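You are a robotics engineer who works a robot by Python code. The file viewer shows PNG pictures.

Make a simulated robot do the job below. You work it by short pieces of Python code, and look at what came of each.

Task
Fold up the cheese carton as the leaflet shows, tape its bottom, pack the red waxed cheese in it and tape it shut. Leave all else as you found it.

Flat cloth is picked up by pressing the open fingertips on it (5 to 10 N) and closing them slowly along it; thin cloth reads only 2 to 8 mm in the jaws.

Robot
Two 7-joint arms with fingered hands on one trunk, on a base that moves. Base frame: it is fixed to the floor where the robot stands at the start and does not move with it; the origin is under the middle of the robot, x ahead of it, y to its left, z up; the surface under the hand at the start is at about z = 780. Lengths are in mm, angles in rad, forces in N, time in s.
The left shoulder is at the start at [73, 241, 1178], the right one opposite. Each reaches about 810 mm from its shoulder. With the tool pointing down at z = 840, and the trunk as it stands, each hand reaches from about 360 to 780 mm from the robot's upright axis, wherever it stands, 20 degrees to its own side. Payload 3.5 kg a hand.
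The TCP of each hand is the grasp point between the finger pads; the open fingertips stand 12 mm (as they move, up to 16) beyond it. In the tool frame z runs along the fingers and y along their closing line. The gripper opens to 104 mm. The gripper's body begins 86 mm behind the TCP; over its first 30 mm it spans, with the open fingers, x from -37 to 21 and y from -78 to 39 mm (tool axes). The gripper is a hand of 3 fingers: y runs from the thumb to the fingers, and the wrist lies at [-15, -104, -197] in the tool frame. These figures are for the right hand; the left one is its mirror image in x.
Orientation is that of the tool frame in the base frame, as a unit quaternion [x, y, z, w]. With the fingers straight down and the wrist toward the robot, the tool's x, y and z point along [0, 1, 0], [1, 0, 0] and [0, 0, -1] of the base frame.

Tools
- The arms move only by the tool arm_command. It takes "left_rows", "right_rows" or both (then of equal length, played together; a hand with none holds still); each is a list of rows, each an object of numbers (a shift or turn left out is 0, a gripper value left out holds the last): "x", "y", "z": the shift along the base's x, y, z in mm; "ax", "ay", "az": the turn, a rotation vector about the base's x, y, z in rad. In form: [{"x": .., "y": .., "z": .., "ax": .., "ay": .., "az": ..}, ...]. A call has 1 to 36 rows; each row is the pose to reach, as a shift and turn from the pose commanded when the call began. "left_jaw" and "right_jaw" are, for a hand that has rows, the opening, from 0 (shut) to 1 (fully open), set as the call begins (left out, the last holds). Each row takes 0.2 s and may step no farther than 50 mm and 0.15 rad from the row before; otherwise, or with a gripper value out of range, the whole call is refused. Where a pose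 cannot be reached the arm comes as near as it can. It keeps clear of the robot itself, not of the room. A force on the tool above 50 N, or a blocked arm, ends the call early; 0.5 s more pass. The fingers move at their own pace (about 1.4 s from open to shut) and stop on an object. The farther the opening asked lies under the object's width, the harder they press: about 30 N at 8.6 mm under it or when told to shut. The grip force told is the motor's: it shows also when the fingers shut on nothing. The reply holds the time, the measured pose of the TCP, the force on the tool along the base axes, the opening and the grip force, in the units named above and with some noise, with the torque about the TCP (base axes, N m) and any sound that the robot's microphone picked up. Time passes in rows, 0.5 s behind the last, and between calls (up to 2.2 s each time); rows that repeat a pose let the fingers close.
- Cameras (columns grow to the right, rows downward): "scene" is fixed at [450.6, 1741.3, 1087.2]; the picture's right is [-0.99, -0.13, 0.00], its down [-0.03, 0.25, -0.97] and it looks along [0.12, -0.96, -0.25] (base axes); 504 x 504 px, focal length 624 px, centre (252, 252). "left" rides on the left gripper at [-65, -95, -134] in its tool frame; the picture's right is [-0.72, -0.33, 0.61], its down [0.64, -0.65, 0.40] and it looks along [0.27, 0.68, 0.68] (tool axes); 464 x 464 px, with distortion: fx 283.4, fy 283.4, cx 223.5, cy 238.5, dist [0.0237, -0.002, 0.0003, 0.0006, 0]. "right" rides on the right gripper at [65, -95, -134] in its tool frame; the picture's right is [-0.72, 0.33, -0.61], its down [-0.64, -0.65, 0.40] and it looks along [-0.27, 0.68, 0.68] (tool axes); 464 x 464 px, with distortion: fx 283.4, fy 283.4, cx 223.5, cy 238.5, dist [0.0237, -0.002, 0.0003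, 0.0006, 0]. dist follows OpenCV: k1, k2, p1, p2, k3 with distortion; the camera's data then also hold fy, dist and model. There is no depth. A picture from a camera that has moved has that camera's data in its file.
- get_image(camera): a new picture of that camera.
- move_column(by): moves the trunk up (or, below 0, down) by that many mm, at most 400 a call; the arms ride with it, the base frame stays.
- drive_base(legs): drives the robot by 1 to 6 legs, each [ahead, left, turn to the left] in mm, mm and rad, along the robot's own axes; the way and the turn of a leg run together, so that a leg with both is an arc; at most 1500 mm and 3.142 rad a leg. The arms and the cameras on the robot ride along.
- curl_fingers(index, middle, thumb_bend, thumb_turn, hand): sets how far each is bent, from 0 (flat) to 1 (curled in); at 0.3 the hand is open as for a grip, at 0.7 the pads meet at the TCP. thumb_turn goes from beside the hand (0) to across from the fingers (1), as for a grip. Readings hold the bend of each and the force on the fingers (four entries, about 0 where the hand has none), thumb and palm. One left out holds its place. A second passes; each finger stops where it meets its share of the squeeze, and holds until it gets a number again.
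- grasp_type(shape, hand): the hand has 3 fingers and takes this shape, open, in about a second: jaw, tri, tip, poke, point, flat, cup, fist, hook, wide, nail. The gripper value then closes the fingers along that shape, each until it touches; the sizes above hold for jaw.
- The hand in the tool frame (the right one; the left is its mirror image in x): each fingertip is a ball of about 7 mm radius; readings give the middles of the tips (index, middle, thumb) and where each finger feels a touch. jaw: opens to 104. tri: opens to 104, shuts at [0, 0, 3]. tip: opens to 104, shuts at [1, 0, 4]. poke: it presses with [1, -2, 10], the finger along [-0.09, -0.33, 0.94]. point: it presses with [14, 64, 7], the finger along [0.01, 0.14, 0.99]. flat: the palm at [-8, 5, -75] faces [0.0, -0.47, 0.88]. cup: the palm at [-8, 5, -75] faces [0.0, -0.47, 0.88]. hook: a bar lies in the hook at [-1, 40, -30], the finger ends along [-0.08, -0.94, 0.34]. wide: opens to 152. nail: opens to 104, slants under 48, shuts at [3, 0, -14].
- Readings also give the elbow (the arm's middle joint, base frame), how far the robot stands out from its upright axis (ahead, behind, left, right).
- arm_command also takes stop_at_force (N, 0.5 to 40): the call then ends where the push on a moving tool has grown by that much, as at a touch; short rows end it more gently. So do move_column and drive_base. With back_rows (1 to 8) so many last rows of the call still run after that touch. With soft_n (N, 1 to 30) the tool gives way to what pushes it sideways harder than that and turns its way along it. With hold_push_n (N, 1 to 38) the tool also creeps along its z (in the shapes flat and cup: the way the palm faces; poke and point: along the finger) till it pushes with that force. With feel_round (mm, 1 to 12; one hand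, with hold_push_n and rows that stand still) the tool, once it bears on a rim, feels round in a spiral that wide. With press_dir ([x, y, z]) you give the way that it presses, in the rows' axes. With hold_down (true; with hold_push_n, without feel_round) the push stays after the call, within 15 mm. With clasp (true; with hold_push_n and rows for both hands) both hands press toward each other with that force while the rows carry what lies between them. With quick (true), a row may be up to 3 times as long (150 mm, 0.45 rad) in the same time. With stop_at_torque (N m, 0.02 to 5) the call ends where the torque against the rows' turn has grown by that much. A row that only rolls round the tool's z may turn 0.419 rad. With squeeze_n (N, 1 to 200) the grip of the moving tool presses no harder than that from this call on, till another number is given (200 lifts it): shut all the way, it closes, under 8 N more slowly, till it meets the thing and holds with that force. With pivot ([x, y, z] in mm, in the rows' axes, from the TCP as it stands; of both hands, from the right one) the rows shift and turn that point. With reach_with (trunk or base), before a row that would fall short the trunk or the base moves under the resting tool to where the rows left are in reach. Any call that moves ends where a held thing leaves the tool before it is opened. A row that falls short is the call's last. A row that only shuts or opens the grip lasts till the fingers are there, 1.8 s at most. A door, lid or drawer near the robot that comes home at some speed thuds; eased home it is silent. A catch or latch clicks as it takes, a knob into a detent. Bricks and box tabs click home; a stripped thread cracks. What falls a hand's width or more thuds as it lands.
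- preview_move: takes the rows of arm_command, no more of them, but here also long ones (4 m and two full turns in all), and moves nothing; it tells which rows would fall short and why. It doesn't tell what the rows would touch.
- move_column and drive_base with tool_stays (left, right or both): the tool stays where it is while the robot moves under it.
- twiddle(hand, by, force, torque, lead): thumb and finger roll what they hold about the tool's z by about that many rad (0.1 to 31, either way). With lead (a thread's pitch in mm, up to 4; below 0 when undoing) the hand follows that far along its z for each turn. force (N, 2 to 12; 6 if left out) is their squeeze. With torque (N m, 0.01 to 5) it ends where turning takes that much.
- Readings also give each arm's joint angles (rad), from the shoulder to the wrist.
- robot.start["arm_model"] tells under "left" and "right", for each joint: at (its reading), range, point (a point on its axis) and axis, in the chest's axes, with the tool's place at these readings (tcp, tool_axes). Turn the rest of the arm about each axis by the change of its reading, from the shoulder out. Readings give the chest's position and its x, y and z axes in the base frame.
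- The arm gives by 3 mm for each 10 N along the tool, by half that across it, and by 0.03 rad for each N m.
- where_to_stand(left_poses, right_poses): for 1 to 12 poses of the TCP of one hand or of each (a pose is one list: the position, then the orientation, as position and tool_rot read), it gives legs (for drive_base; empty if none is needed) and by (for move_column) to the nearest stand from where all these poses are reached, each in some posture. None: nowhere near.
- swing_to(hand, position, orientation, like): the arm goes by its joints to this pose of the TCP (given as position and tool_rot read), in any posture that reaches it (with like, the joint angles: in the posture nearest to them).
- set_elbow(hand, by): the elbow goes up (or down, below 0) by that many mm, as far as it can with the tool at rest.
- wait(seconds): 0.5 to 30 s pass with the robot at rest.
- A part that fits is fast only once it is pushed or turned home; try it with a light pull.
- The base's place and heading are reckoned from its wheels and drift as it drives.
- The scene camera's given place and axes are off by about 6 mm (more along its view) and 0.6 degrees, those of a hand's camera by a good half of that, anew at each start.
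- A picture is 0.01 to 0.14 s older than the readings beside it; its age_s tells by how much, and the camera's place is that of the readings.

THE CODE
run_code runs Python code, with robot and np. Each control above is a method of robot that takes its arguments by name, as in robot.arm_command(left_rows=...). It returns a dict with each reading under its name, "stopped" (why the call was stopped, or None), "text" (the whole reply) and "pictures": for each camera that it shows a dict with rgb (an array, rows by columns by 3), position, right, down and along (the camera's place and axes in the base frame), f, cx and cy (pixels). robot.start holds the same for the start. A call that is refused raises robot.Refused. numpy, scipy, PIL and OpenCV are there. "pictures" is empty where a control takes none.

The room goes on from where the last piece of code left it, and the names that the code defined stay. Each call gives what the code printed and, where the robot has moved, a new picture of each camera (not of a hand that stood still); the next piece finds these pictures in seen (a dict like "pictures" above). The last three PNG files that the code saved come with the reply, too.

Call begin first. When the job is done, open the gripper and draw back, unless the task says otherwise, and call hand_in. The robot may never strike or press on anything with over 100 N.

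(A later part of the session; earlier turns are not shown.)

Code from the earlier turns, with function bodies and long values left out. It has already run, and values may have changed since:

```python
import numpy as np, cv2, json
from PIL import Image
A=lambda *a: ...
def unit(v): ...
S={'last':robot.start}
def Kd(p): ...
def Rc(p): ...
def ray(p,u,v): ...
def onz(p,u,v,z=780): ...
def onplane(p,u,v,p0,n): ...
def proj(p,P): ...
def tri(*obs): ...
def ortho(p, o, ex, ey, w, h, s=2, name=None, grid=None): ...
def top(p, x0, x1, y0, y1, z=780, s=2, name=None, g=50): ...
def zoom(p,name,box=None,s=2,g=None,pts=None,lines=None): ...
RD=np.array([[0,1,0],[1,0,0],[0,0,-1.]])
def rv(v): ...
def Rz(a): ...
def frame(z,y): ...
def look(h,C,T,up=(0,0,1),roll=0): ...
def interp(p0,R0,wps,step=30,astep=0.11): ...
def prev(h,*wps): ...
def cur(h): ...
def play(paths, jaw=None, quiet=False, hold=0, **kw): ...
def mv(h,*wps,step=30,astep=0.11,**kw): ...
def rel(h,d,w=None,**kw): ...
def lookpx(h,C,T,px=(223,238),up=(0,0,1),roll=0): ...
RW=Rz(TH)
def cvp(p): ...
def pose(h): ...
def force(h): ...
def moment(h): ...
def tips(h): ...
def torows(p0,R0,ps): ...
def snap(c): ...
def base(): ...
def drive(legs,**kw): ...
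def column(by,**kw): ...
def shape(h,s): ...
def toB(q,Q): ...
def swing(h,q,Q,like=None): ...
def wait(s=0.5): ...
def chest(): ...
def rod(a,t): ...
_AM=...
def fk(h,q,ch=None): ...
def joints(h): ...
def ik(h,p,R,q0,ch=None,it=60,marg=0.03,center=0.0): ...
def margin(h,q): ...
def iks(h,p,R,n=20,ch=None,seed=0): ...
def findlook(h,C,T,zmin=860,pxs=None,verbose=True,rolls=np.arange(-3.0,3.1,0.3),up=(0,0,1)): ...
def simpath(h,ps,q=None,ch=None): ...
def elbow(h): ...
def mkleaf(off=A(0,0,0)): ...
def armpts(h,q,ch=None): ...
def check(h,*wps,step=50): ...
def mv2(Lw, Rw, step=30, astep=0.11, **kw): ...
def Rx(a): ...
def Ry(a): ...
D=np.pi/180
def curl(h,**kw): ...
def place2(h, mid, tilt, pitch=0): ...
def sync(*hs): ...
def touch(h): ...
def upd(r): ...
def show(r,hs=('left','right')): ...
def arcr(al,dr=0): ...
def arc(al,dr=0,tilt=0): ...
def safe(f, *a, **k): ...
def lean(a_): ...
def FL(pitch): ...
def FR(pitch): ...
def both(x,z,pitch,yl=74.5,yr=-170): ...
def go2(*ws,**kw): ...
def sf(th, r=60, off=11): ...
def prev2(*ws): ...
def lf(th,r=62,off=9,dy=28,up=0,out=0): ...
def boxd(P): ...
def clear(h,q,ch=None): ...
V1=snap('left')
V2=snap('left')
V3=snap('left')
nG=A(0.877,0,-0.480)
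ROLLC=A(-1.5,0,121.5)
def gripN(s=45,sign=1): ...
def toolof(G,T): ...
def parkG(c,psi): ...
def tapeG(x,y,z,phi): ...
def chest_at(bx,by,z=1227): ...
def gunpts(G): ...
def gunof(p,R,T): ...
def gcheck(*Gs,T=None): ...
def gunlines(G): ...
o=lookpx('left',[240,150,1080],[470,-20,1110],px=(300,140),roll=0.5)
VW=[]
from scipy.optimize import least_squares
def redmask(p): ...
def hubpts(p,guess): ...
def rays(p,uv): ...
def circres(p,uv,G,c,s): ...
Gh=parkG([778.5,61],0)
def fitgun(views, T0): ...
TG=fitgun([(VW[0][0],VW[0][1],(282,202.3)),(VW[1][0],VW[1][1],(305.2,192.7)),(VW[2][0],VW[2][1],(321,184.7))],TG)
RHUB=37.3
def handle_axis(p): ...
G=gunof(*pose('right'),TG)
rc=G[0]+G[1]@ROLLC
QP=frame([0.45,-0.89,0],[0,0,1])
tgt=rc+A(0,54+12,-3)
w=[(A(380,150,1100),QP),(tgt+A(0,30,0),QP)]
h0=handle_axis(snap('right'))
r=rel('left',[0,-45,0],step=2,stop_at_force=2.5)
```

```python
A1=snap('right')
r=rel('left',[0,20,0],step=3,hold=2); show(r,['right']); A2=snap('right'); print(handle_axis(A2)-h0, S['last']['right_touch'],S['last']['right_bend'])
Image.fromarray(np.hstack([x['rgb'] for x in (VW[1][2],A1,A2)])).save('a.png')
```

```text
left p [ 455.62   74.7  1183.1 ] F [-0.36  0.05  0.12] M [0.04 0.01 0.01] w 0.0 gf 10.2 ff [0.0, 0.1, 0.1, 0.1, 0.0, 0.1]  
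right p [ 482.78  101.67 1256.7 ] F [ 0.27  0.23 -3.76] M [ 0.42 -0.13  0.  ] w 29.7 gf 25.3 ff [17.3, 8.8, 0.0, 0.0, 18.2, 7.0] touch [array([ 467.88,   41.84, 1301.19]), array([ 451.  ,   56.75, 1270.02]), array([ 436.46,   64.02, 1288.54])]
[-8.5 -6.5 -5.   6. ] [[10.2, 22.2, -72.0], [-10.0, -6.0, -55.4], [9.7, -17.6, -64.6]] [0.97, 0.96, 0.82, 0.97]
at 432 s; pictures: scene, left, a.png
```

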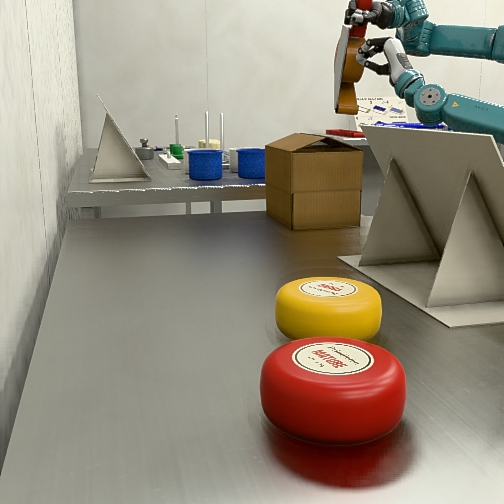

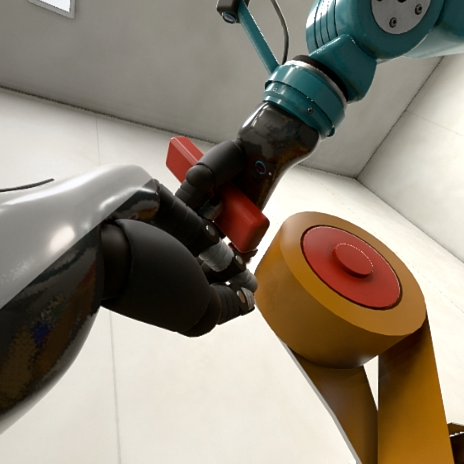

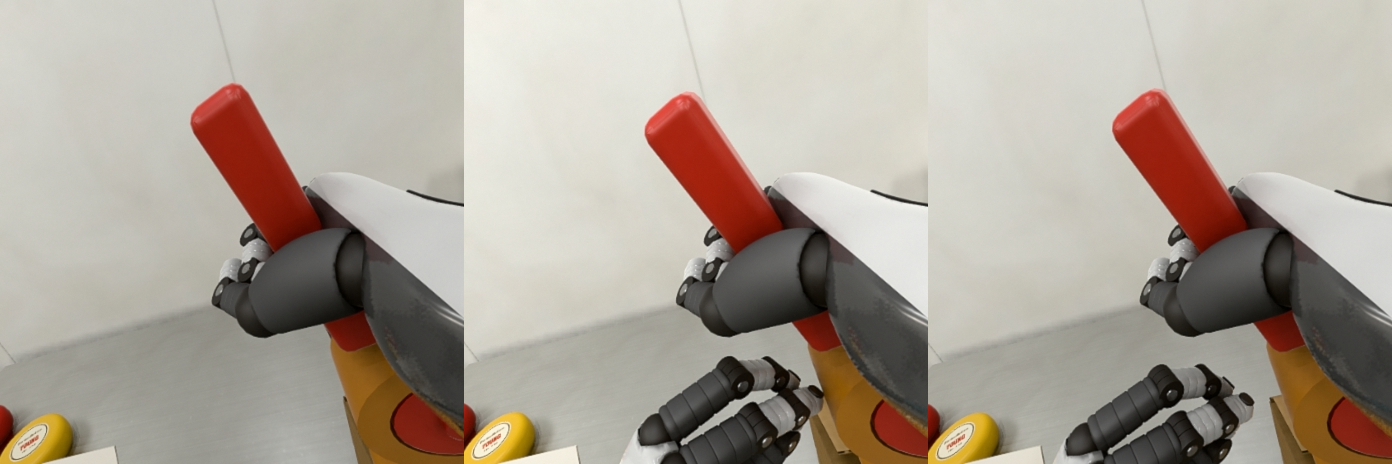

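```python
r=rel('left',[0,-17,0],step=3,hold=1,quiet=True)
for i in range(8):
    r=rel('left',[0,-3,0],step=1.5,hold=3,quiet=True); L=S['last']
    Fr=RW.T@A(L['right_mean force']); print(pose('left')[0],'Fr',Fr,'M',moment('right'),L['right_finger forces'],L['right_bend'])
    if abs(Fr[1])>7: break
A3=snap('right'); print(S['last']['right_touch'])
Image.fromarray(np.hstack([x['rgb'] for x in (A2,A3)])).save('a.png')
```

```text
[ 454.52   55.38 1184.5 ] Fr [ 0.39 -1.59 -4.56] M [ 0.39 -0.14  0.03] [17.1, 6.2, 0.1, 0.1, 17.6, 6.7] [0.97, 0.96, 0.82, 0.97]
[ 454.77   52.17 1183.7 ] Fr [ 0.14 -2.13 -4.66] M [ 0.35 -0.16  0.05] [16.9, 5.5, 0.0, 0.0, 17.1, 6.6] [0.97, 0.96, 0.82, 0.97]
[ 456.99   49.05 1182.8 ] Fr [ 0.65 -2.92 -4.98] M [ 0.33 -0.17  0.15] [15.9, 4.8, 0.0, 0.0, 16.0, 6.0] [0.97, 0.96, 0.82, 0.97]
[ 455.3    45.84 1182.2 ] Fr [ 0.23 -2.45 -4.67] M [ 0.36 -0.15  0.06] [18.6, 4.3, 0.0, 0.0, 14.1, 5.6] [0.97, 0.96, 0.89, 1.0]
[ 455.45   43.74 1183.3 ] Fr [-0.48 -2.28 -3.71] M [ 0.36 -0.1   0.08] [17.5, 3.8, 0.0, 0.0, 12.2, 5.6] [0.97, 0.97, 0.91, 1.0]
[ 455.37   40.23 1184.4 ] Fr [-0.02 -3.38 -4.24] M [ 0.31 -0.15  0.09] [17.1, 2.9, 0.0, 0.0, 11.6, 5.7] [0.97, 0.97, 0.91, 1.0]
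[ 456.57   36.44 1182.1 ] Fr [-0.13 -2.81 -4.62] M [ 0.38 -0.13  0.04] [16.9, 8.4, 0.0, 0.0, 6.7, 7.8] [0.97, 0.97, 0.99, 1.0]
[ 457.3   33.9 1182.6] Fr [ 0.18 -2.82 -4.58] M [ 0.34 -0.11  0.06] [16.6, 7.7, 0.1, 0.0, 5.9, 8.9] [0.98, 0.97, 1.0, 1.0]
[[10.1, 20.9, -70.4], [-10.4, -3.5, -56.9], [6.8, -15.9, -67.1]]
at 443 s; pictures: scene, right, left, a.png
```

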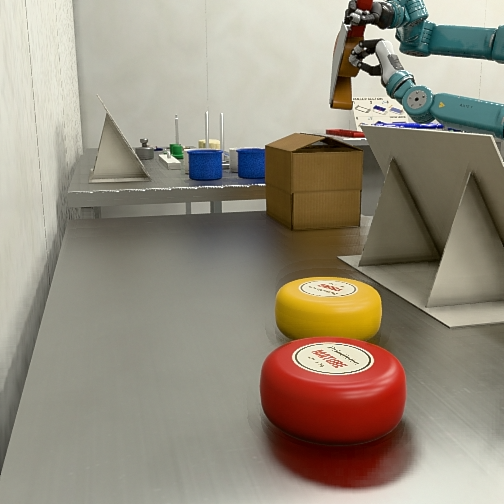

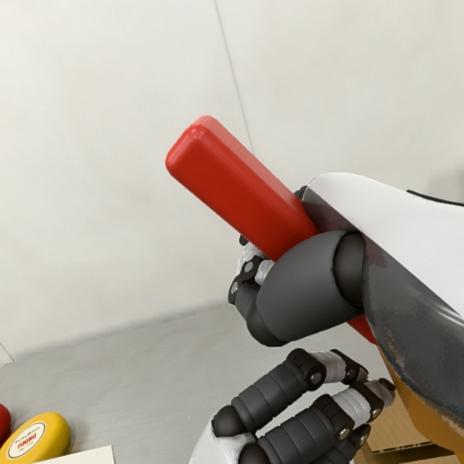

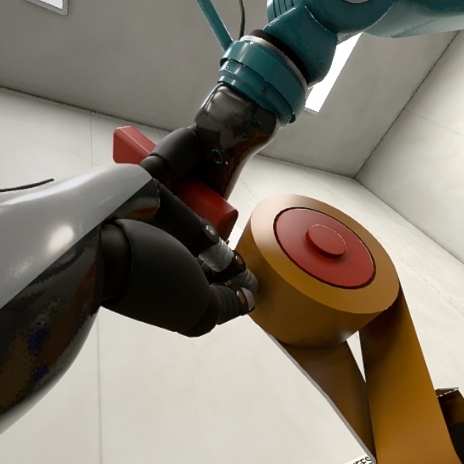

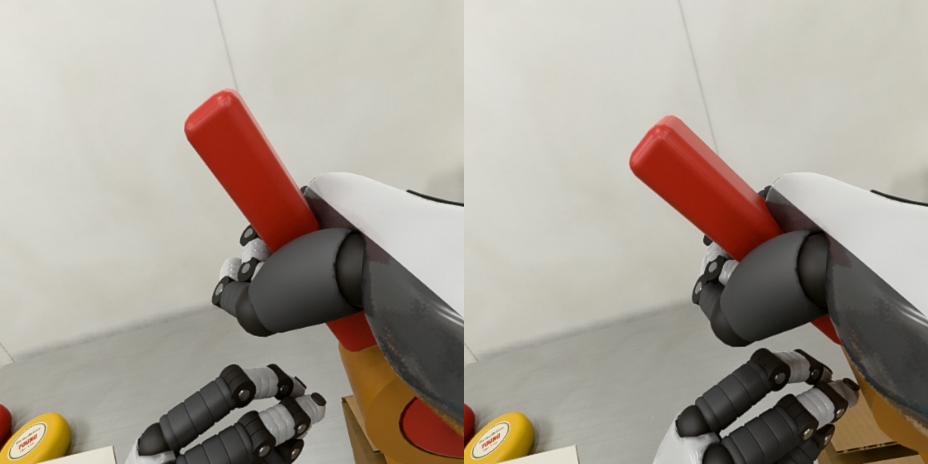

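```python
r=rel('left',[0,40,0],step=5,quiet=True)
mv('left',(A(380,160,1100),None),o,jaw=0.6,quiet=True); show({},['right'])
J4=snap('left'); JP4=pose('right')
zoom(J4,'a.png',(180,0,420,260),3.6,g=10,lines=gunlines(gunof(*JP4,TG)))
```

```text
right p [ 481.31  101.5  1256.7 ] F [ 0.26 -0.42 -3.8 ] M [ 0.48 -0.15 -0.01] w 24.5 gf 22.2 ff [16.9, 12.3, 0.0, 0.0, 7.1, 8.8] touch [array([ 465.16,   41.79, 1301.04]), array([ 450.8 ,   54.95, 1271.52]), array([ 435.97,   60.42, 1289.07])]
at 448 s; pictures: scene, left, a.png
```

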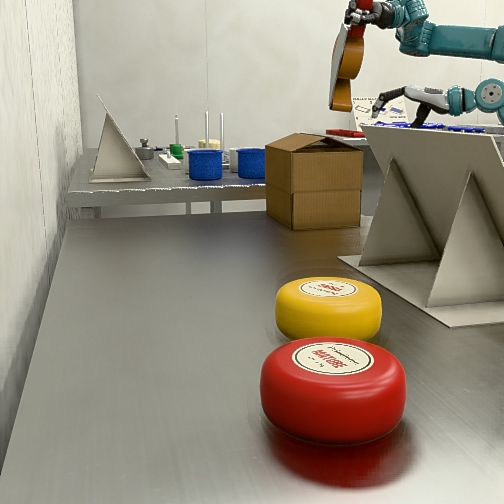

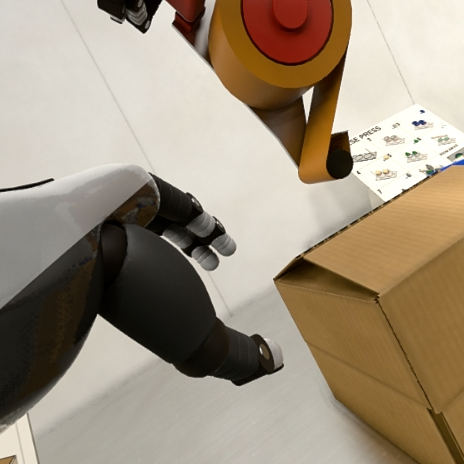

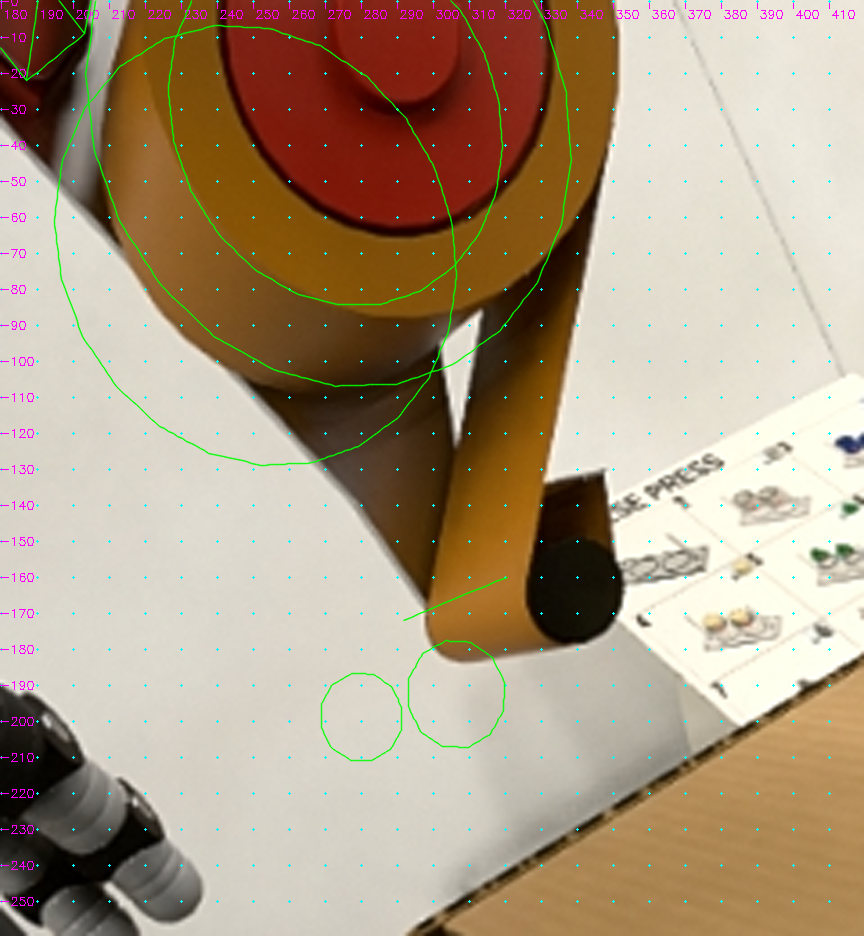

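```python
TG=fitgun([(J4,JP4,(339.5,164))],TG)
oK=lookpx('left',[250,380,1100],[310,120,815],px=(300,130),roll=0.0)
check('left',(A(340,280,1020),oK[1]),oK); mv('left',(A(340,280,1020),oK[1]),oK,quiet=True)
GP=parkG([409,150],-112*D)
def up(G,dz,dy=0,dx=0): return (G[0]+A(dx,dy,dz),G[1])
gcheck(up(GP,260),up(GP,60))
```

```text
rms 0.25 change [ 7.36 -2.41  9.57] [  3.04 -10.98   0.36]
left maxerr 0.0 0.0 margin 0.43 clear leaf/table [113 174 142] q [ 1.06  0.84 -1.09  1.91  1.42 -1.28  0.32] elbow [ 135.46  659.73 1107.74]
    every row is in reach
gun clear box 66 leaf 97 zmin 841
right maxerr 0.0 0.0 margin 0.31 clear leaf/table [179 268 108] q [ 1.48  0.14 -2.05  1.51  1.17 -1.59 -0.2 ] elbow [ 238.24  -47.7  1151.58]
    every row is in reach
at 451 s; pictures: scene, left
```

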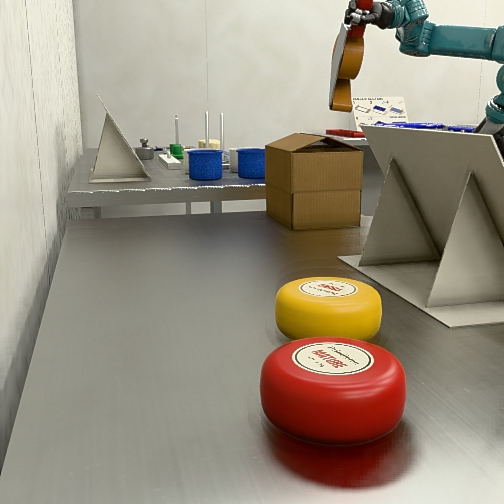

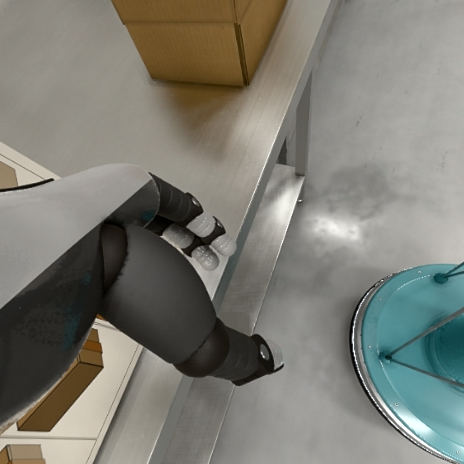

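```python
sync(); mv('right',toolof(up(GP,280,10),TG),step=20,astep=0.08,quiet=True)
r=mv('right',toolof(up(GP,70,10),TG),step=15,hold=1)
J5=snap('left'); JP5=pose('right')
zoom(J5,'a.png',(110,0,370,200),3.6,g=10,lines=gunlines(gunof(*JP5,TG)))
```

```text
right p [312.09  55.13 852.  ] F [-0.3   0.33 -4.7 ] M [-0.4   0.36  0.01] w 24.2 gf 29.6 ff [17.3, 18.1, 0.0, 0.0, 14.0, 10.2] touch [array([289.45, 128.2 , 856.3 ]), array([312.34, 107.1 , 875.04]), array([290.81, 108.72, 890.54])]
at 463 s; pictures: scene, right, a.png
```

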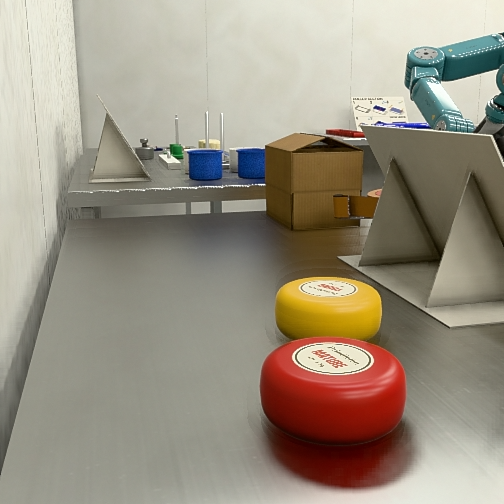

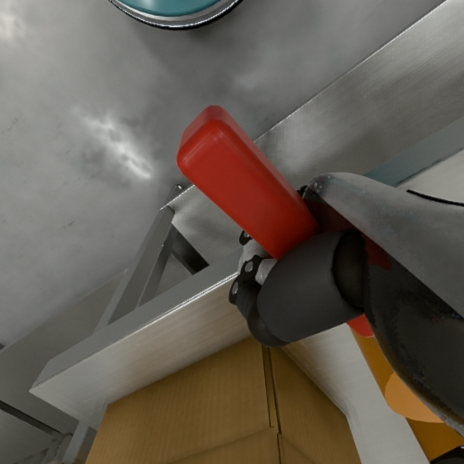

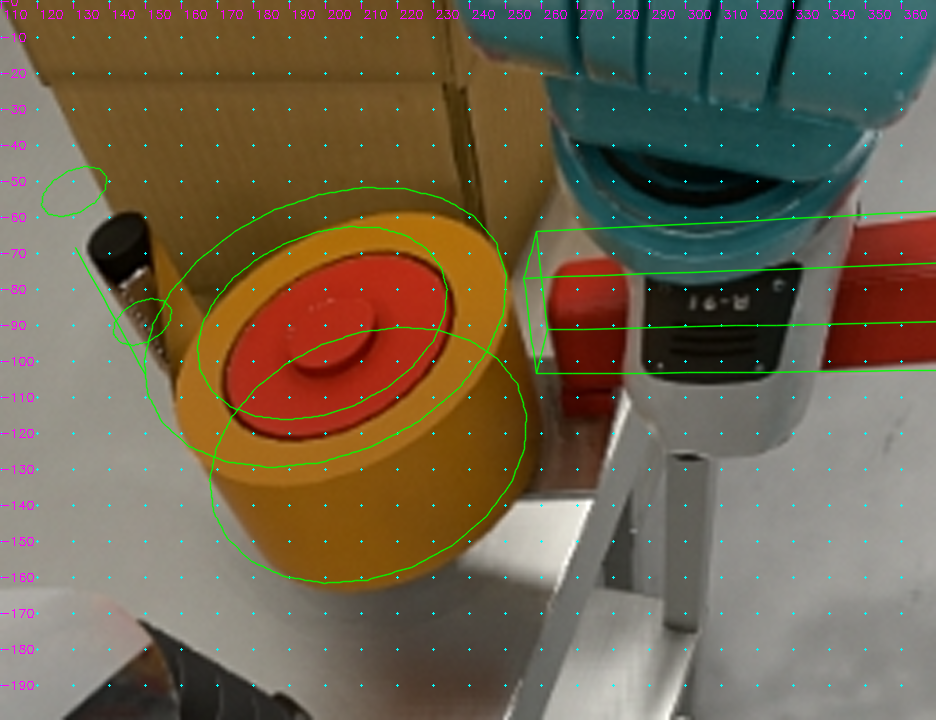

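```python
TG=fitgun([(J5,JP5,(142,66))],TG); print(gunof(*JP5,TG))
sync(); mv('right',toolof(up(GP,25),TG),step=8,astep=0.05,quiet=True)
r=mv('right',toolof(up(GP,-8),TG),step=2,stop_at_force=3); 
r=rel('right',[0,0,-1],hold=3)
J6=snap('left'); zoom(J6,'a.png',(130,20,400,220),3.6,g=10,lines=gunlines(GP))
```

```text
rms 0.18 change [-5.82  1.02 -3.51] [ 4.94  1.2  -3.3 ]
(array([517.29, 107.66, 855.12]), array([[-0.38,  0.1 , -0.92],
       [-0.92,  0.02,  0.39],
       [ 0.06,  0.99,  0.09]]))
STOPPED: stopped in row 13 (right hand): the force on the tool changed by as much as was asked; the
right p [318.85  47.99 786.6 ] F [ 0.46  0.36 -2.2 ] M [-0.32  0.32  0.  ] w 24.2 gf 28.4 ff [17.1, 16.3, 0.0, 0.0, 14.4, 9.3] touch [array([296.25, 119.91, 791.38]), array([315.83,  98.2 , 811.45]), array([293.53, 100.11, 824.9 ])]
right p [318.63  47.97 786.3 ] F [ 0.16  0.37 -1.5 ] M [-0.25  0.24 -0.02] w 24.2 gf 28.6 ff [17.2, 15.4, 0.0, 0.0, 14.4, 9.2] touch [array([296.71, 119.99, 790.71]), array([315.24,  99.6 , 811.5 ]), array([294.4 ,  99.9 , 825.24])]
at 469 s; pictures: scene, right, a.png
```

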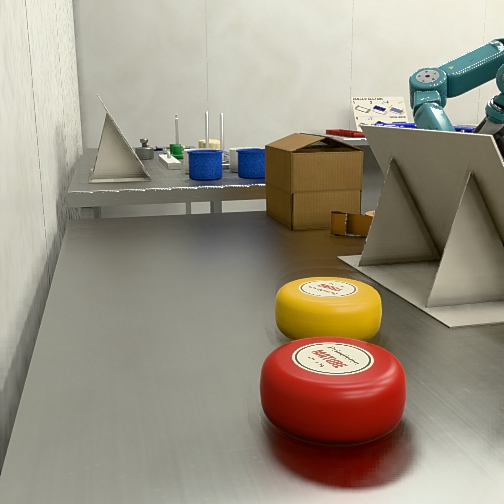

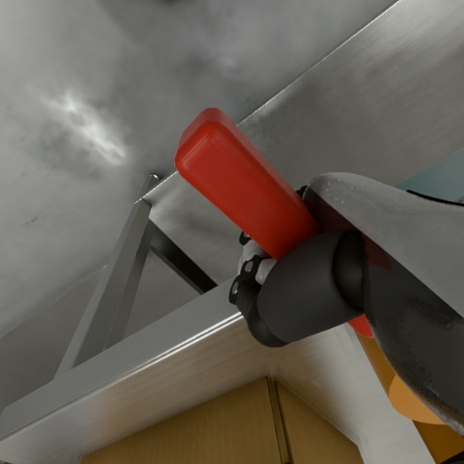

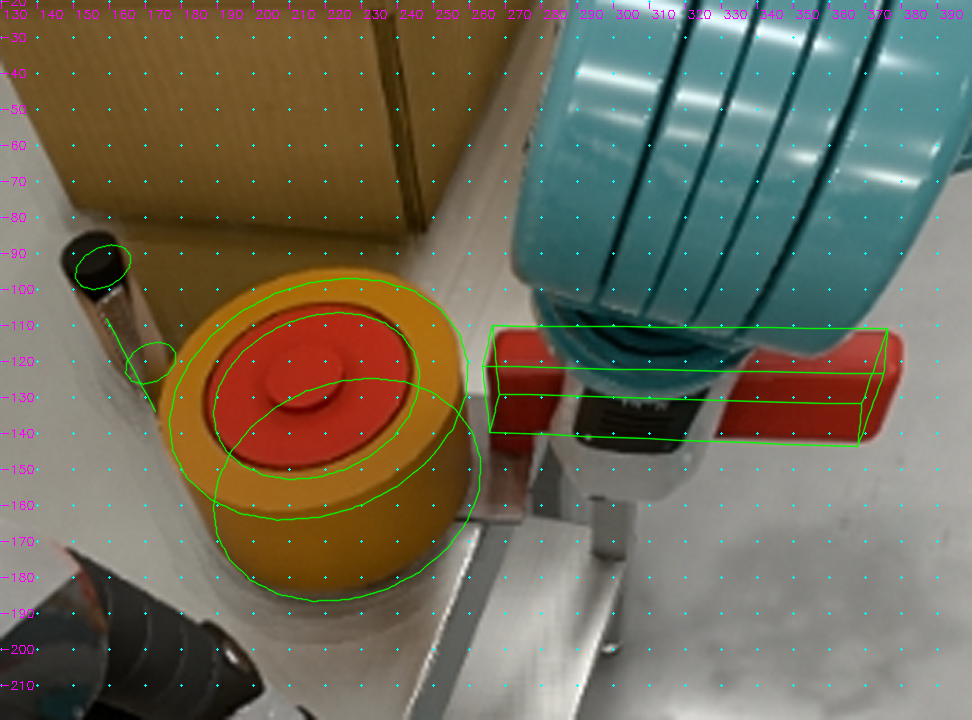

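```python
rel('right',[0,0,-1.5],hold=1)
curl('right',thumb_bend=0.0); curl('right',index=0.6,middle=0.6); curl('right',index=0.1,middle=0.1)
sync(); p,Q=cur('right'); nW=GP[1]@nG
mv('right',(p-nW*65,Q),step=10,quiet=True)
shape('right','hook')
J7=snap('left'); top(J7,200,560,20,260,z=834,s=2.6,name='a.png',g=20)
```

```text
right p [318.72  48.47 785.6 ] F [-0.72 -0.47  1.3 ] M [-0.11  0.15  0.  ] w 24.2 gf 27.2 ff [17.0, 13.8, 0.0, 0.0, 15.0, 8.6] touch [array([295.35, 120.77, 789.6 ]), array([315.21,  99.01, 810.97]), array([294.12, 100.79, 824.06])]
right p [318.79  48.12 785.2 ] F [-0.28 -0.17  0.92] M [ 0.08  0.05 -0.02] w 57.8 gf 4.8 ff [2.5, 4.1, 0.1, 0.0, 0.0, 3.6] touch [array([295.91, 119.36, 792.41]), array([315.01,  99.32, 811.68]), None]
[0.97, 0.96, 0.38, 1.0] [[4.1, -8.6, -52.5], [-10.3, -5.2, -51.5], [-26.2, -54.5, -4.1]]
right p [318.47  48.67 784.5 ] F [-0.23  0.18 -0.01] M [0.04 0.01 0.01] w 61.7 gf 0.2 ff [0.1, 0.0, 0.0, 0.0, 0.1, 0.5]  
[0.82, 0.78, 0.11, 1.0] [[6.2, -1.5, -26.1], [-10.6, 5.4, -23.2], [-26.6, -68.9, -8.1]]
right p [318.44  48.58 784.5 ] F [-0.23  0.42 -0.08] M [-0.01  0.    0.  ] w 93.6 gf 0.7 ff [0.0, 0.0, 0.0, 0.0, 0.0, 0.6]  
[0.57, 0.46, 0.0, 1.0] [[6.7, 29.7, -4.5], [-9.9, 41.6, -2.0], [-26.6, -73.2, -10.8]]
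right p [310.61 113.25 785.5 ] F [0.89 0.08 0.7 ] M [ 0.01 -0.04  0.02] w 39.7 gf 0.0 ff [0.0, 0.0, 0.1, 0.0, 0.0, 0.0]  
   heard : thud, thud
[[8.5, 35.0, -15.6], [-10.9, 40.8, -8.2], [49.0, 49.4, -41.8]]
at 477 s; pictures: scene, right, a.png
```

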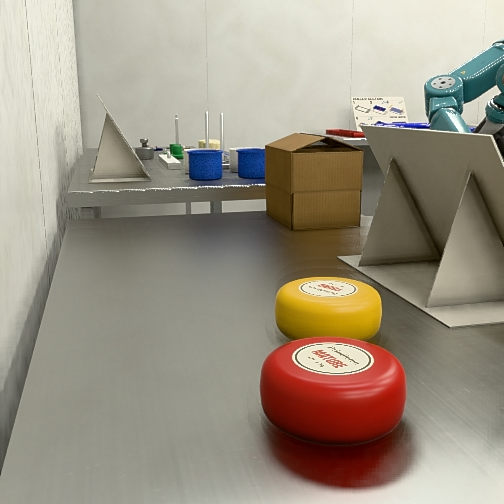

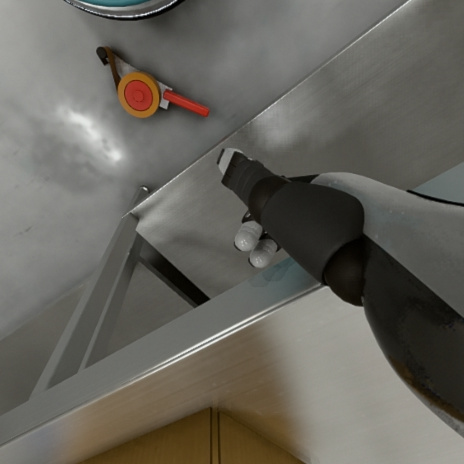

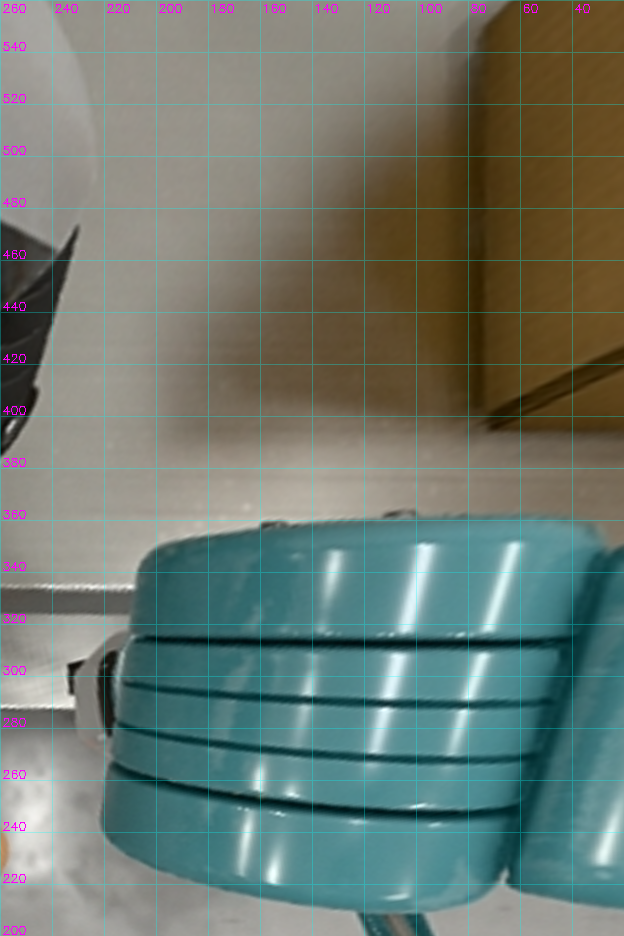

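```python
b=snap('right'); a=snap('left')
print('roll',onz(b,140,94,55),'roller',onz(b,102,52,55),'handle end',onz(b,207,112,50),'base',base())
zoom(b,'a.png',(70,0,250,150),6,g=10)
# longest stretch of the arm
m=_AM['right']; best=0
for j4 in np.arange(0.035,0.6,0.02):
    q=A(0,0,0,j4,0,0,0); t,Q,pts,_=fk('right',q); d=np.linalg.norm(pts[5]-pts[1])
    if d>best: best=d; bj=j4
print('shoulder-wrist max',best,bj, S['last']['trunk travel left (down, up)'],chest()[0])
for z in (120,90,60,40):
    Q=frame([-0.45,0,-0.89],[1,0,0]); p,o_=toB([200,60,z],Q)
    r=robot.where_to_stand(right_poses=[p+o_]); print(z,r['text'])
```

```text
roll [187.13 -29.43  55.  ] roller [ 67.68 -36.94  55.  ] handle end [328.89  85.89  50.  ] base [-114.58  214.2    -0.  ]
shoulder-wrist max 582.9372636431701 0.19500000000000003 [-323.0, 431.0] [ -74.75  212.83 1229.2 ]
120 legs: None
by: None
90 legs: None
by: None
60 legs: None
by: None
40 legs: None
by: None
at 477 s; pictures: scene, a.png
```

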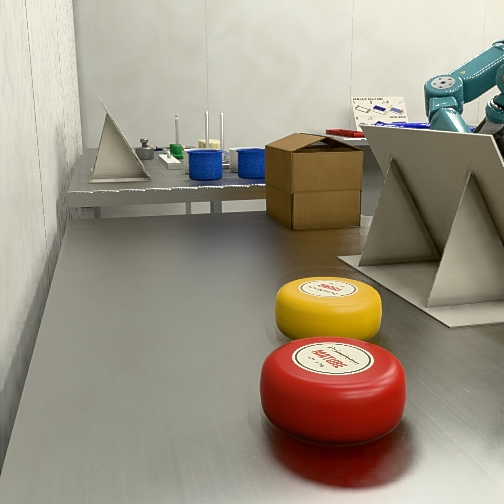

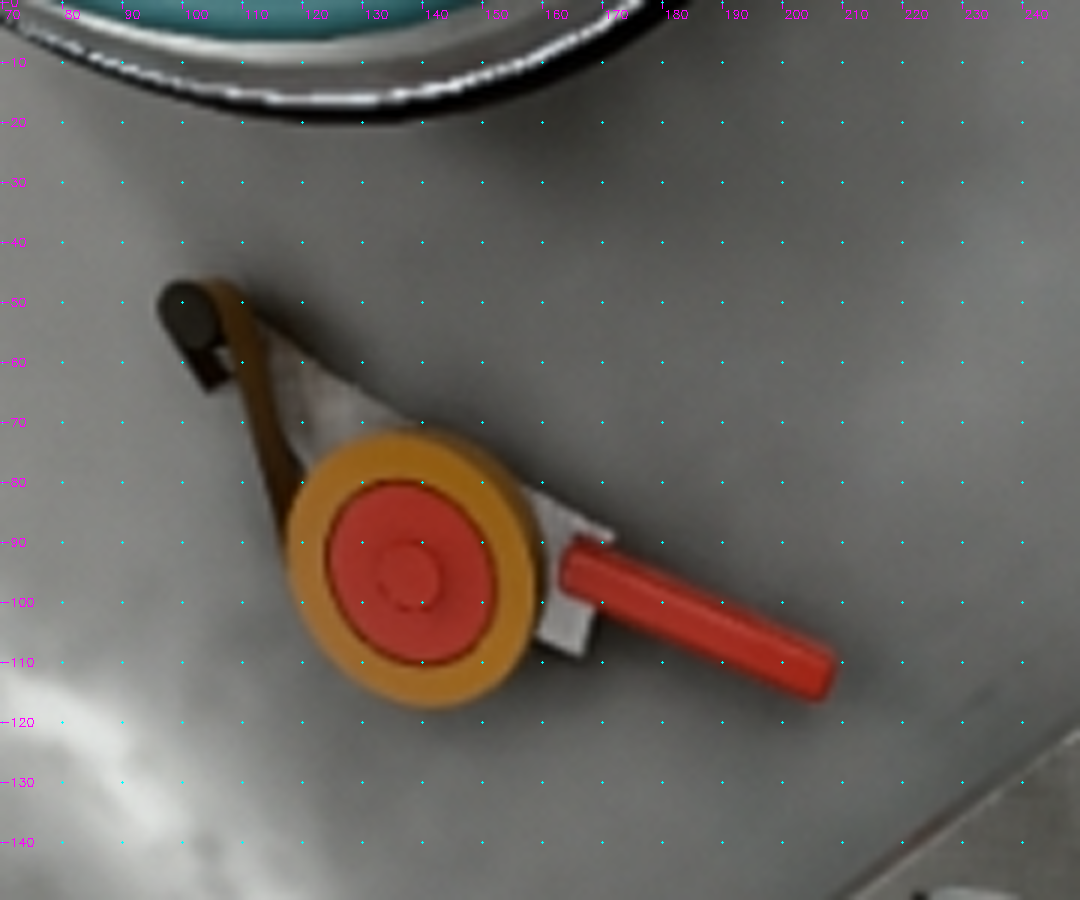

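```python
sync(); p,Q=cur('right')
mv('right',(p+A(-20,0,200),Q),(A(330,40,1050),Rz(70*D)@RD),(A(330,-60,1060),RD),quiet=True); shape('right','jaw')
mv('left',(A(300,420,1060),RD),quiet=True)
o2=None
for C in ([150,-250,1150],[50,-330,1150],[0,-380,1150]):
    o2=findlook('right',C,[-500,-300,0],zmin=900) or o2
print(o2)
```

```text
right p [ 331.12  -60.6  1059.8 ] F [-0.33 -0.3  -0.4 ] M [-0.04  0.03 -0.01] w 95.2 gf 0.0 ff [0.1, 0.0, 0.0, 0.1, 0.0, 0.0]  
[[6.4, 59.5, 2.3], [-11.6, 57.9, 2.2], [6.5, -55.0, 3.5]]
2.29 [  53.72 -331.96 1026.63] [-0.84  0.14 -0.53] (90, 230) 3.0 [ 1.44  1.85 -1.42  1.95  1.47 -1.92  0.53]
2.33 [  74.25 -335.39 1015.18] [-0.86 -0.01 -0.51] (90, 230) 2.7 [ 1.48  1.77 -1.48  1.89  1.48 -1.88  0.25]
2.38 [  35.85 -322.48 1036.32] [-0.78  0.27 -0.56] (90, 230) -3.0 [ 1.31  1.92 -1.31  2.03  1.51 -1.93  0.82]
2.59 [ -47.43 -399.13 1019.87] [-0.78  0.25 -0.58] (90, 230) 3.0 [ 1.47  2.16 -1.53  1.85  1.42 -1.75  0.26]
2.6 [ -26.79 -405.26 1009.84] [-0.82  0.11 -0.56] (90, 230) 2.7 [ 1.43  2.09 -1.53  1.8   1.46 -1.69 -0.  ]
2.67 [ -64.54 -387.36 1028.36] [-0.7   0.36 -0.61] (90, 230) -3.0 [ 1.51  2.23 -1.52  1.92  1.38 -1.83  0.52]
2.82 [ -99.95 -439.29 1016.95] [-0.73  0.32 -0.61] (90, 230) 3.0 [ 1.46  2.24 -1.56  1.67  1.43 -1.66  0.11]
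2.82 [ -79.75 -447.58 1007.59] [-0.79  0.19 -0.59] (90, 230) 2.7 [ 1.42  2.17 -1.57  1.63  1.48 -1.6  -0.15]
2.88 [-115.99 -425.76 1024.87] [-0.64  0.43 -0.64] (90, 230) -3.0 [ 1.49  2.32 -1.55  1.74  1.38 -1.73  0.38]
(array([ -99.95, -439.29, 1016.95]), array([[ 0.58,  0.37, -0.73],
       [ 0.76, -0.56,  0.32],
       [-0.29, -0.74, -0.61]]))
at 487 s; pictures: scene, right, left
```

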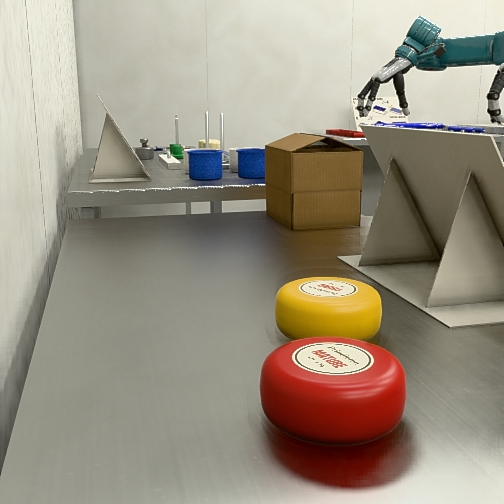

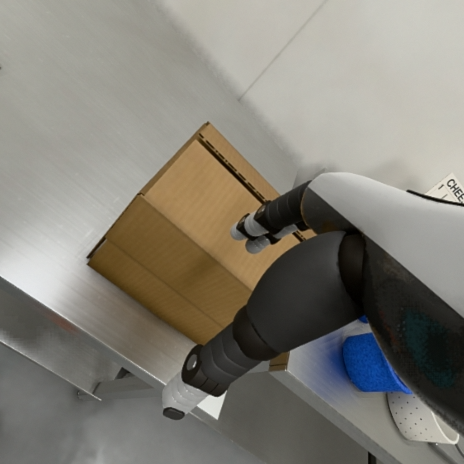

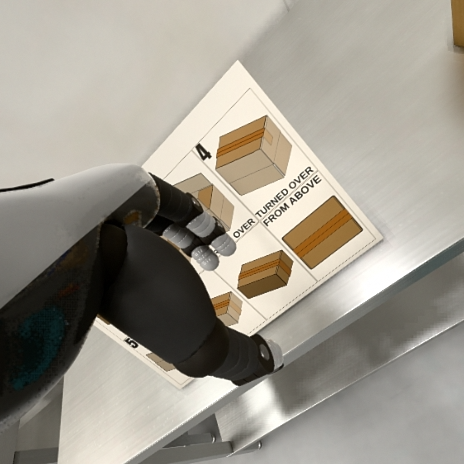

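```python
o2=findlook('right',[150,-250,1150],[-500,-200,0],zmin=900,verbose=False); w=[(A(260,-250,1060),Rz(-20*D)@Ry(20*D)@RD),o2]; check('right',*w)
mv('right',*w,quiet=True); b=snap('right'); top(b,-1500,400,-1200,900,z=0,s=0.5,name='a.png',g=200)
```

```text
right maxerr 0.0 0.0 margin 0.23 clear leaf/table [414 310 115] q [ 0.95  1.85 -1.09  1.9   1.63 -1.73  0.39] elbow [ -91.35 -324.27 1277.07]
    every row is in reach
at 490 s; pictures: scene, right, a.png
```

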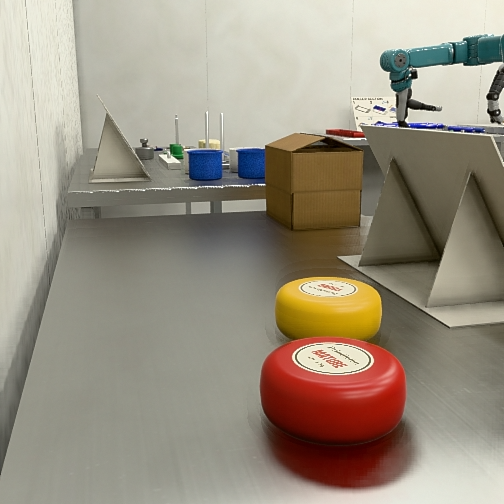

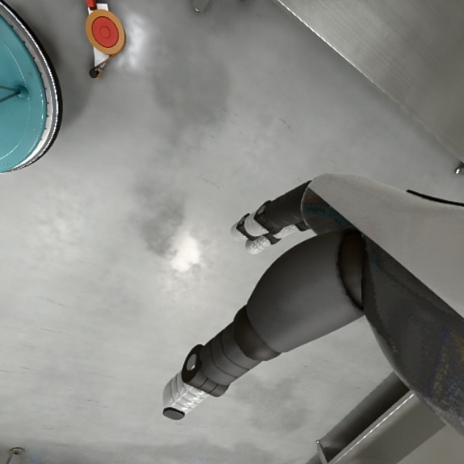

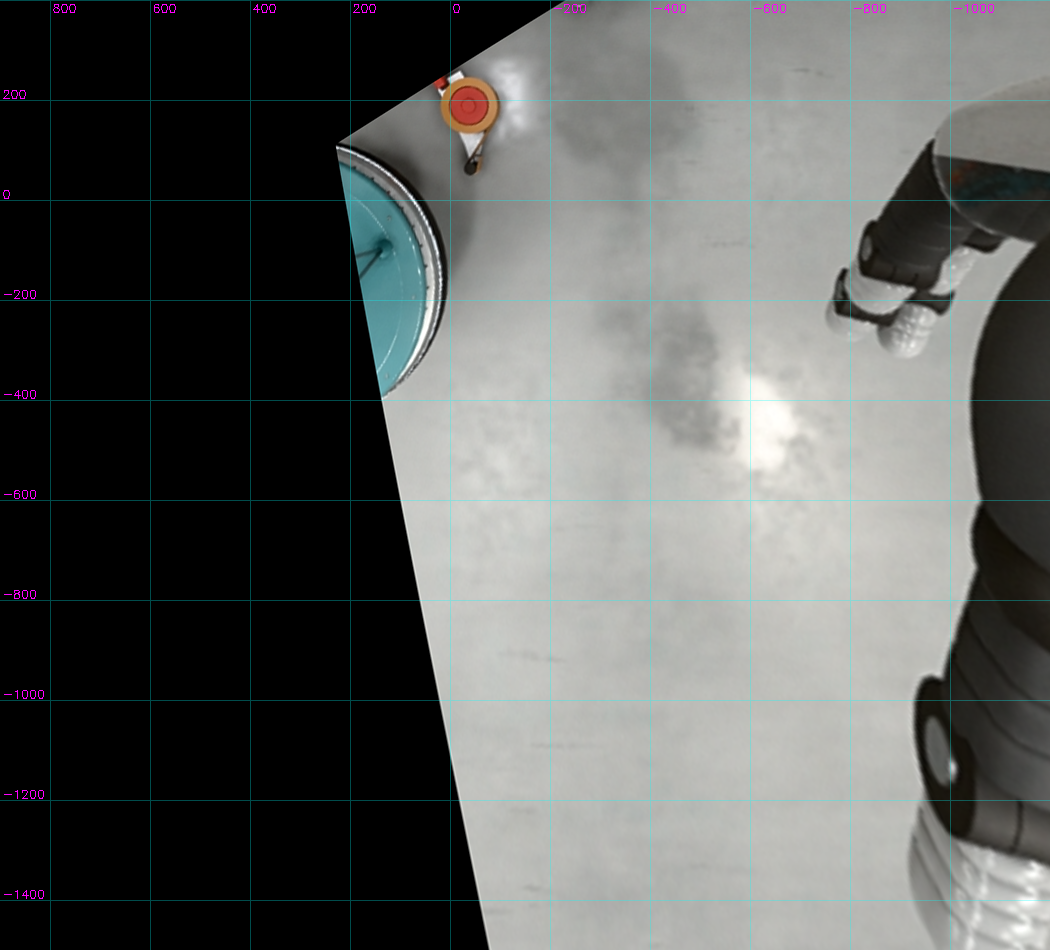

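```python
mv('right',w[0],(A(330,-60,1060),RD),quiet=True)
drive([[-450,0,0]])
column(-323); print(chest(),base())
column(-50); print(chest())
for h in('left','right'): print(fk(h,joints(h))[2][1],joints(h))
```

```text
left p [-138.73  420.27 1059.  ] F [ 0.13  0.06 -0.4 ] M [0.02 0.03 0.04] w 61.9 gf 0.0 ff [0.0, 0.1, 0.0, 0.0, 0.0, 0.1]  
right p [-110.33  -63.22 1059.3 ] F [ 0.51 -0.63  0.3 ] M [ 0.02  0.   -0.02] w 99.5 gf 0.0 ff [0.1, 0.0, 0.0, 0.1, 0.0, 0.0]  
base [-555.39  217.34   -0.  ]
left p [-101.61  418.56  626.4 ] F [ 0.63 -0.03  0.2 ] M [0.   0.   0.03] w 61.9 gf 0.1 ff [0.0, 0.0, 0.0, 0.0, 0.1, 0.0]  
right p [-82.21 -63.78 663.1 ] F [-0.52 -0.23 -0.4 ] M [-0.02  0.03 -0.03] w 99.5 gf 0.0 ff [0.1, 0.0, 0.0, 0.0, 0.0, 0.0]  
   the left hand was carried 38.0 mm aside : 
   the right hand was carried 29.0 mm aside : 
chest [-435.8, 57.8, 910.5] [-1.0, 753.0]
(array([-384.98,  212.25,  910.5 ]), array([[ 0.88,  0.01,  0.47],
       [-0.01,  1.  , -0.  ],
       [-0.47,  0.  ,  0.88]])) [-555.93  217.33   -0.  ]
left p [-102.06  419.06  623.3 ] F [-0.72 -0.47  0.8 ] M [ 0.02 -0.03  0.  ] w 61.9 gf 0.0 ff [0.1, 0.1, 0.0, 0.1, 0.1, 0.0]  
right p [-81.6  -63.59 662.7 ] F [-0.27 -0.43  0.7 ] M [-0.03 -0.01 -0.03] w 99.5 gf 0.1 ff [0.0, 0.0, 0.0, 0.0, 0.1, 0.1]  
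   right hand out of reach, approached as far as the arm can : row 1
chest [-435.1, 58.5, 905.5] [0.0, 754.0]
(array([-384.08,  212.65,  905.5 ]), array([[ 0.88,  0.01,  0.47],
       [-0.01,  1.  , -0.  ],
       [-0.47,  0.  ,  0.88]]))
[-364.58  453.    896.03] [ 0.96  0.78 -0.56  2.5   0.84 -2.    1.06]
[-368.34  -27.98  896.03] [ 1.03  1.19 -0.51  2.51  1.04 -1.67  1.03]
at 502 s; pictures: scene, right, left
```

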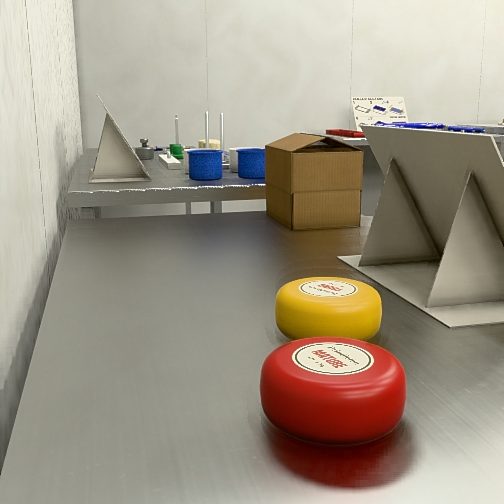

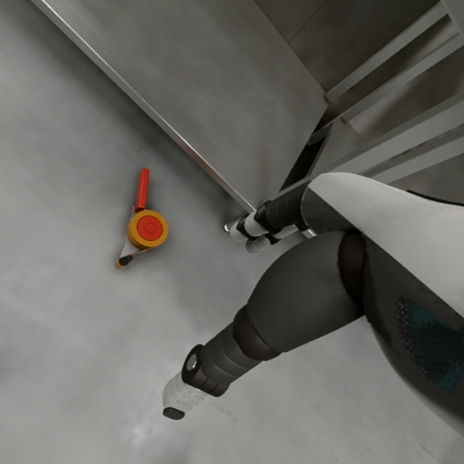

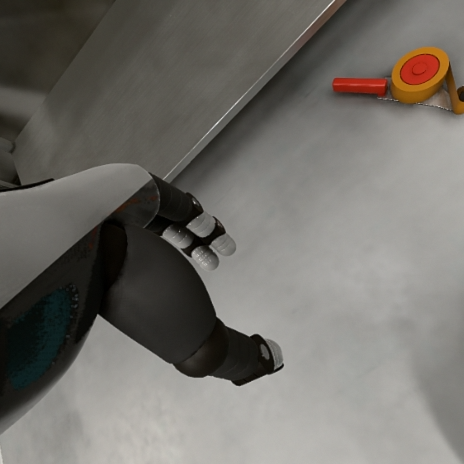

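```python
a=snap('left'); b=snap('right')
print('hub',tri((a,419,68),(b,150.5,228)),'handle end',tri((a,334,84),(b,146,168)))
curl('right',index=0.12,middle=0.12,thumb_bend=0.2); curl('right',index=0.12,middle=0.12)
WR={'right':A(-15,-104.5,-197.3),'left':A(15,-104.5,-197.3)}
def hang(h,tipmid,xdir,lean=(0,0),tm=None):
    # tool pose with the wrist straight above the middle between index and middle tips; tool x near xdir
    t=A(S['last'][h+'_fingertips']); m=(t[0]+t[1])/2 if tm is None else A(tm); d=unit(m-WR[h]); ex=unit(A(1,0,0)-d[0]*d)
    Ft=np.array([ex,np.cross(d,ex),d]).T
    dw=unit([lean[0],lean[1],-1]); xw=unit(A(xdir)-np.dot(xdir,dw)*dw); Fw=np.array([xw,np.cross(dw,xw),dw]).T
    R=Fw@Ft.T; return A(tipmid)-R@m,R
sh=fk('right',joints('right'))[2][1]; print(sh)
for xd in ([0,1,0],[1,0,0],[0,-1,0]):
  for z in (70,55,48,42):
    q,Q=hang('right',[sh[0]+10,sh[1]-10,z],xd)
    w=[(A(-150,-80,500),RD),(q+A(40,-20,200),Q),(q+A(10,0,60),Q),(q,Q)]
    r=prev('right',*interp(*cur('right'),w,150,0.5)); print(xd,z,r['text'][:330].replace('\n',' | '))
```

```text
hub (array([197.6 , -51.01,  48.43]), [2.2, 2.2]) handle end (array([345.68,  72.19,  30.6 ]), [6.3, 6.3])
right p [-81.95 -63.67 661.5 ] F [-0.04 -0.17  0.19] M [-0.02  0.01 -0.03] w 128.3 gf 0.0 ff [0.0, 0.0, 0.0, 0.0, 0.0, 0.0]  
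[0.17, 0.12, 0.15, 1.0] [[7.3, 74.8, -5.1], [-10.9, 90.3, -5.5], [-1.3, -67.0, -1.7]]
right p [-81.95 -63.67 661.4 ] F [ 0.07 -0.25  0.14] M [-0.02  0.04 -0.03] w 136.1 gf 0.0 ff [0.1, 0.1, 0.0, 0.1, 0.1, 0.0]  
[0.11, 0.12, 0.19, 1.0] [[9.1, 83.2, -10.8], [-11.7, 90.3, -5.1], [-0.8, -68.1, -2.2]]
[-367.9   -27.94  895.92]
[0, 1, 0] 70 right hand would fall short: row 1, 2, 3, 4, 5 (row 1: joint 4 at its end (1 is at the shoulder); short by 85.0 mm and 0.105 rad; another posture of the arm reaches the last pose; with reach_with the robot looks for a place from which the rows are in reach) | right fingertips at the last pose, as now bent (base frame): [[-324.0, -
[0, 1, 0] 55 right hand would fall short: row 1, 2, 3, 4, 5, 7 (row 1: joint 4 at its end (1 is at the shoulder); short by 85.0 mm and 0.105 rad; no clear posture reaches the last pose from here; with reach_with the robot looks for a place from which the rows are in reach) | right fingertips at the last pose, as now bent (base frame): [[-324.0
[0, 1, 0] 48 right hand would fall short: row 1, 2, 3, 4, 5, 7 (row 1: joint 4 at its end (1 is at the shoulder); short by 85.0 mm and 0.105 rad; no clear posture reaches the last pose from here; with reach_with the robot looks for a place from which the rows are in reach) | right fingertips at the last pose, as now bent (base frame): [[-324.0
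[0, 1, 0] 42 right hand would fall short: row 1, 2, 3, 4, 5, 7 (row 1: joint 4 at its end (1 is at the shoulder); short by 85.0 mm and 0.105 rad; no clear posture reaches the last pose from here; with reach_with the robot looks for a place from which the rows are in reach) | right fingertips at the last pose, as now bent (base frame): [[-324.0
[1, 0, 0] 70 right hand would fall short: row 1, 2, 3, 4, 5, 6, 8 (row 1: joint 4 at its end (1 is at the shoulder); short by 85.0 mm and 0.105 rad; no clear posture reaches the last pose from here; with reach_with the robot looks for a place from which the rows are in reach) | right fingertips at the last pose, as now bent (base frame): [[-31
[1, 0, 0] 55 right hand would fall short: row 1, 2, 3, 4, 5, 8 (row 1: joint 4 at its end (1 is at the shoulder); short by 85.0 mm and 0.105 rad; no clear posture reaches the last pose from here; with reach_with the robot looks for a place from which the rows are in reach) | right fingertips at the last pose, as now bent (base frame): [[-310.0
[1, 0, 0] 48 right hand would fall short: row 1, 2, 3, 4, 5, 8 (row 1: joint 4 at its end (1 is at the shoulder); short by 85.0 mm and 0.105 rad; no clear posture reaches the last pose from here; with reach_with the robot looks for a place from which the rows are in reach) | right fingertips at the last pose, as now bent (base frame): [[-310.0
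[1, 0, 0] 42 right hand would fall short: row 1, 2, 3, 4, 5, 8 (row 1: joint 4 at its end (1 is at the shoulder); short by 85.0 mm and 0.105 rad; no clear posture reaches the last pose from here; with reach_with the robot looks for a place from which the rows are in reach) | right fingertips at the last pose, as now bent (base frame): [[-310.0
[0, -1, 0] 70 right hand would fall short: row 1, 2, 3, 4, 5, 6 (row 1: joint 4 at its end (1 is at the shoulder); short by 85.0 mm and 0.105 rad; another posture of the arm reaches the last pose; with reach_with the robot looks for a place from which the rows are in reach) | right fingertips at the last pose, as now bent (base frame): [[-315.0
[0, -1, 0] 55 right hand would fall short: row 1, 2, 3, 4, 5, 6 (row 1: joint 4 at its end (1 is at the shoulder); short by 85.0 mm and 0.105 rad; another posture of the arm reaches the last pose; with reach_with the robot looks for a place from which the rows are in reach) | right fingertips at the last pose, as now bent (base frame): [[-315.0
[0, -1, 0] 48 right hand would fall short: row 1, 2, 3, 4, 5, 6 (row 1: joint 4 at its end (1 is at the shoulder); short by 85.0 mm and 0.105 rad; another posture of the arm reaches the last pose; with reach_with the robot looks for a place from which the rows are in reach) | right fingertips at the last pose, as now bent (base frame): [[-315.0
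[0, -1, 0] 42 right hand would fall short: row 1, 2, 3, 4, 5, 6 (row 1: joint 4 at its end (1 is at the shoulder); short by 85.0 mm and 0.105 rad; no clear posture reaches the last pose from here; with reach_with the robot looks for a place from which the rows are in reach) | right fingertips at the last pose, as now bent (base frame): [[-315.0
at 504 s; pictures: scene, right
```

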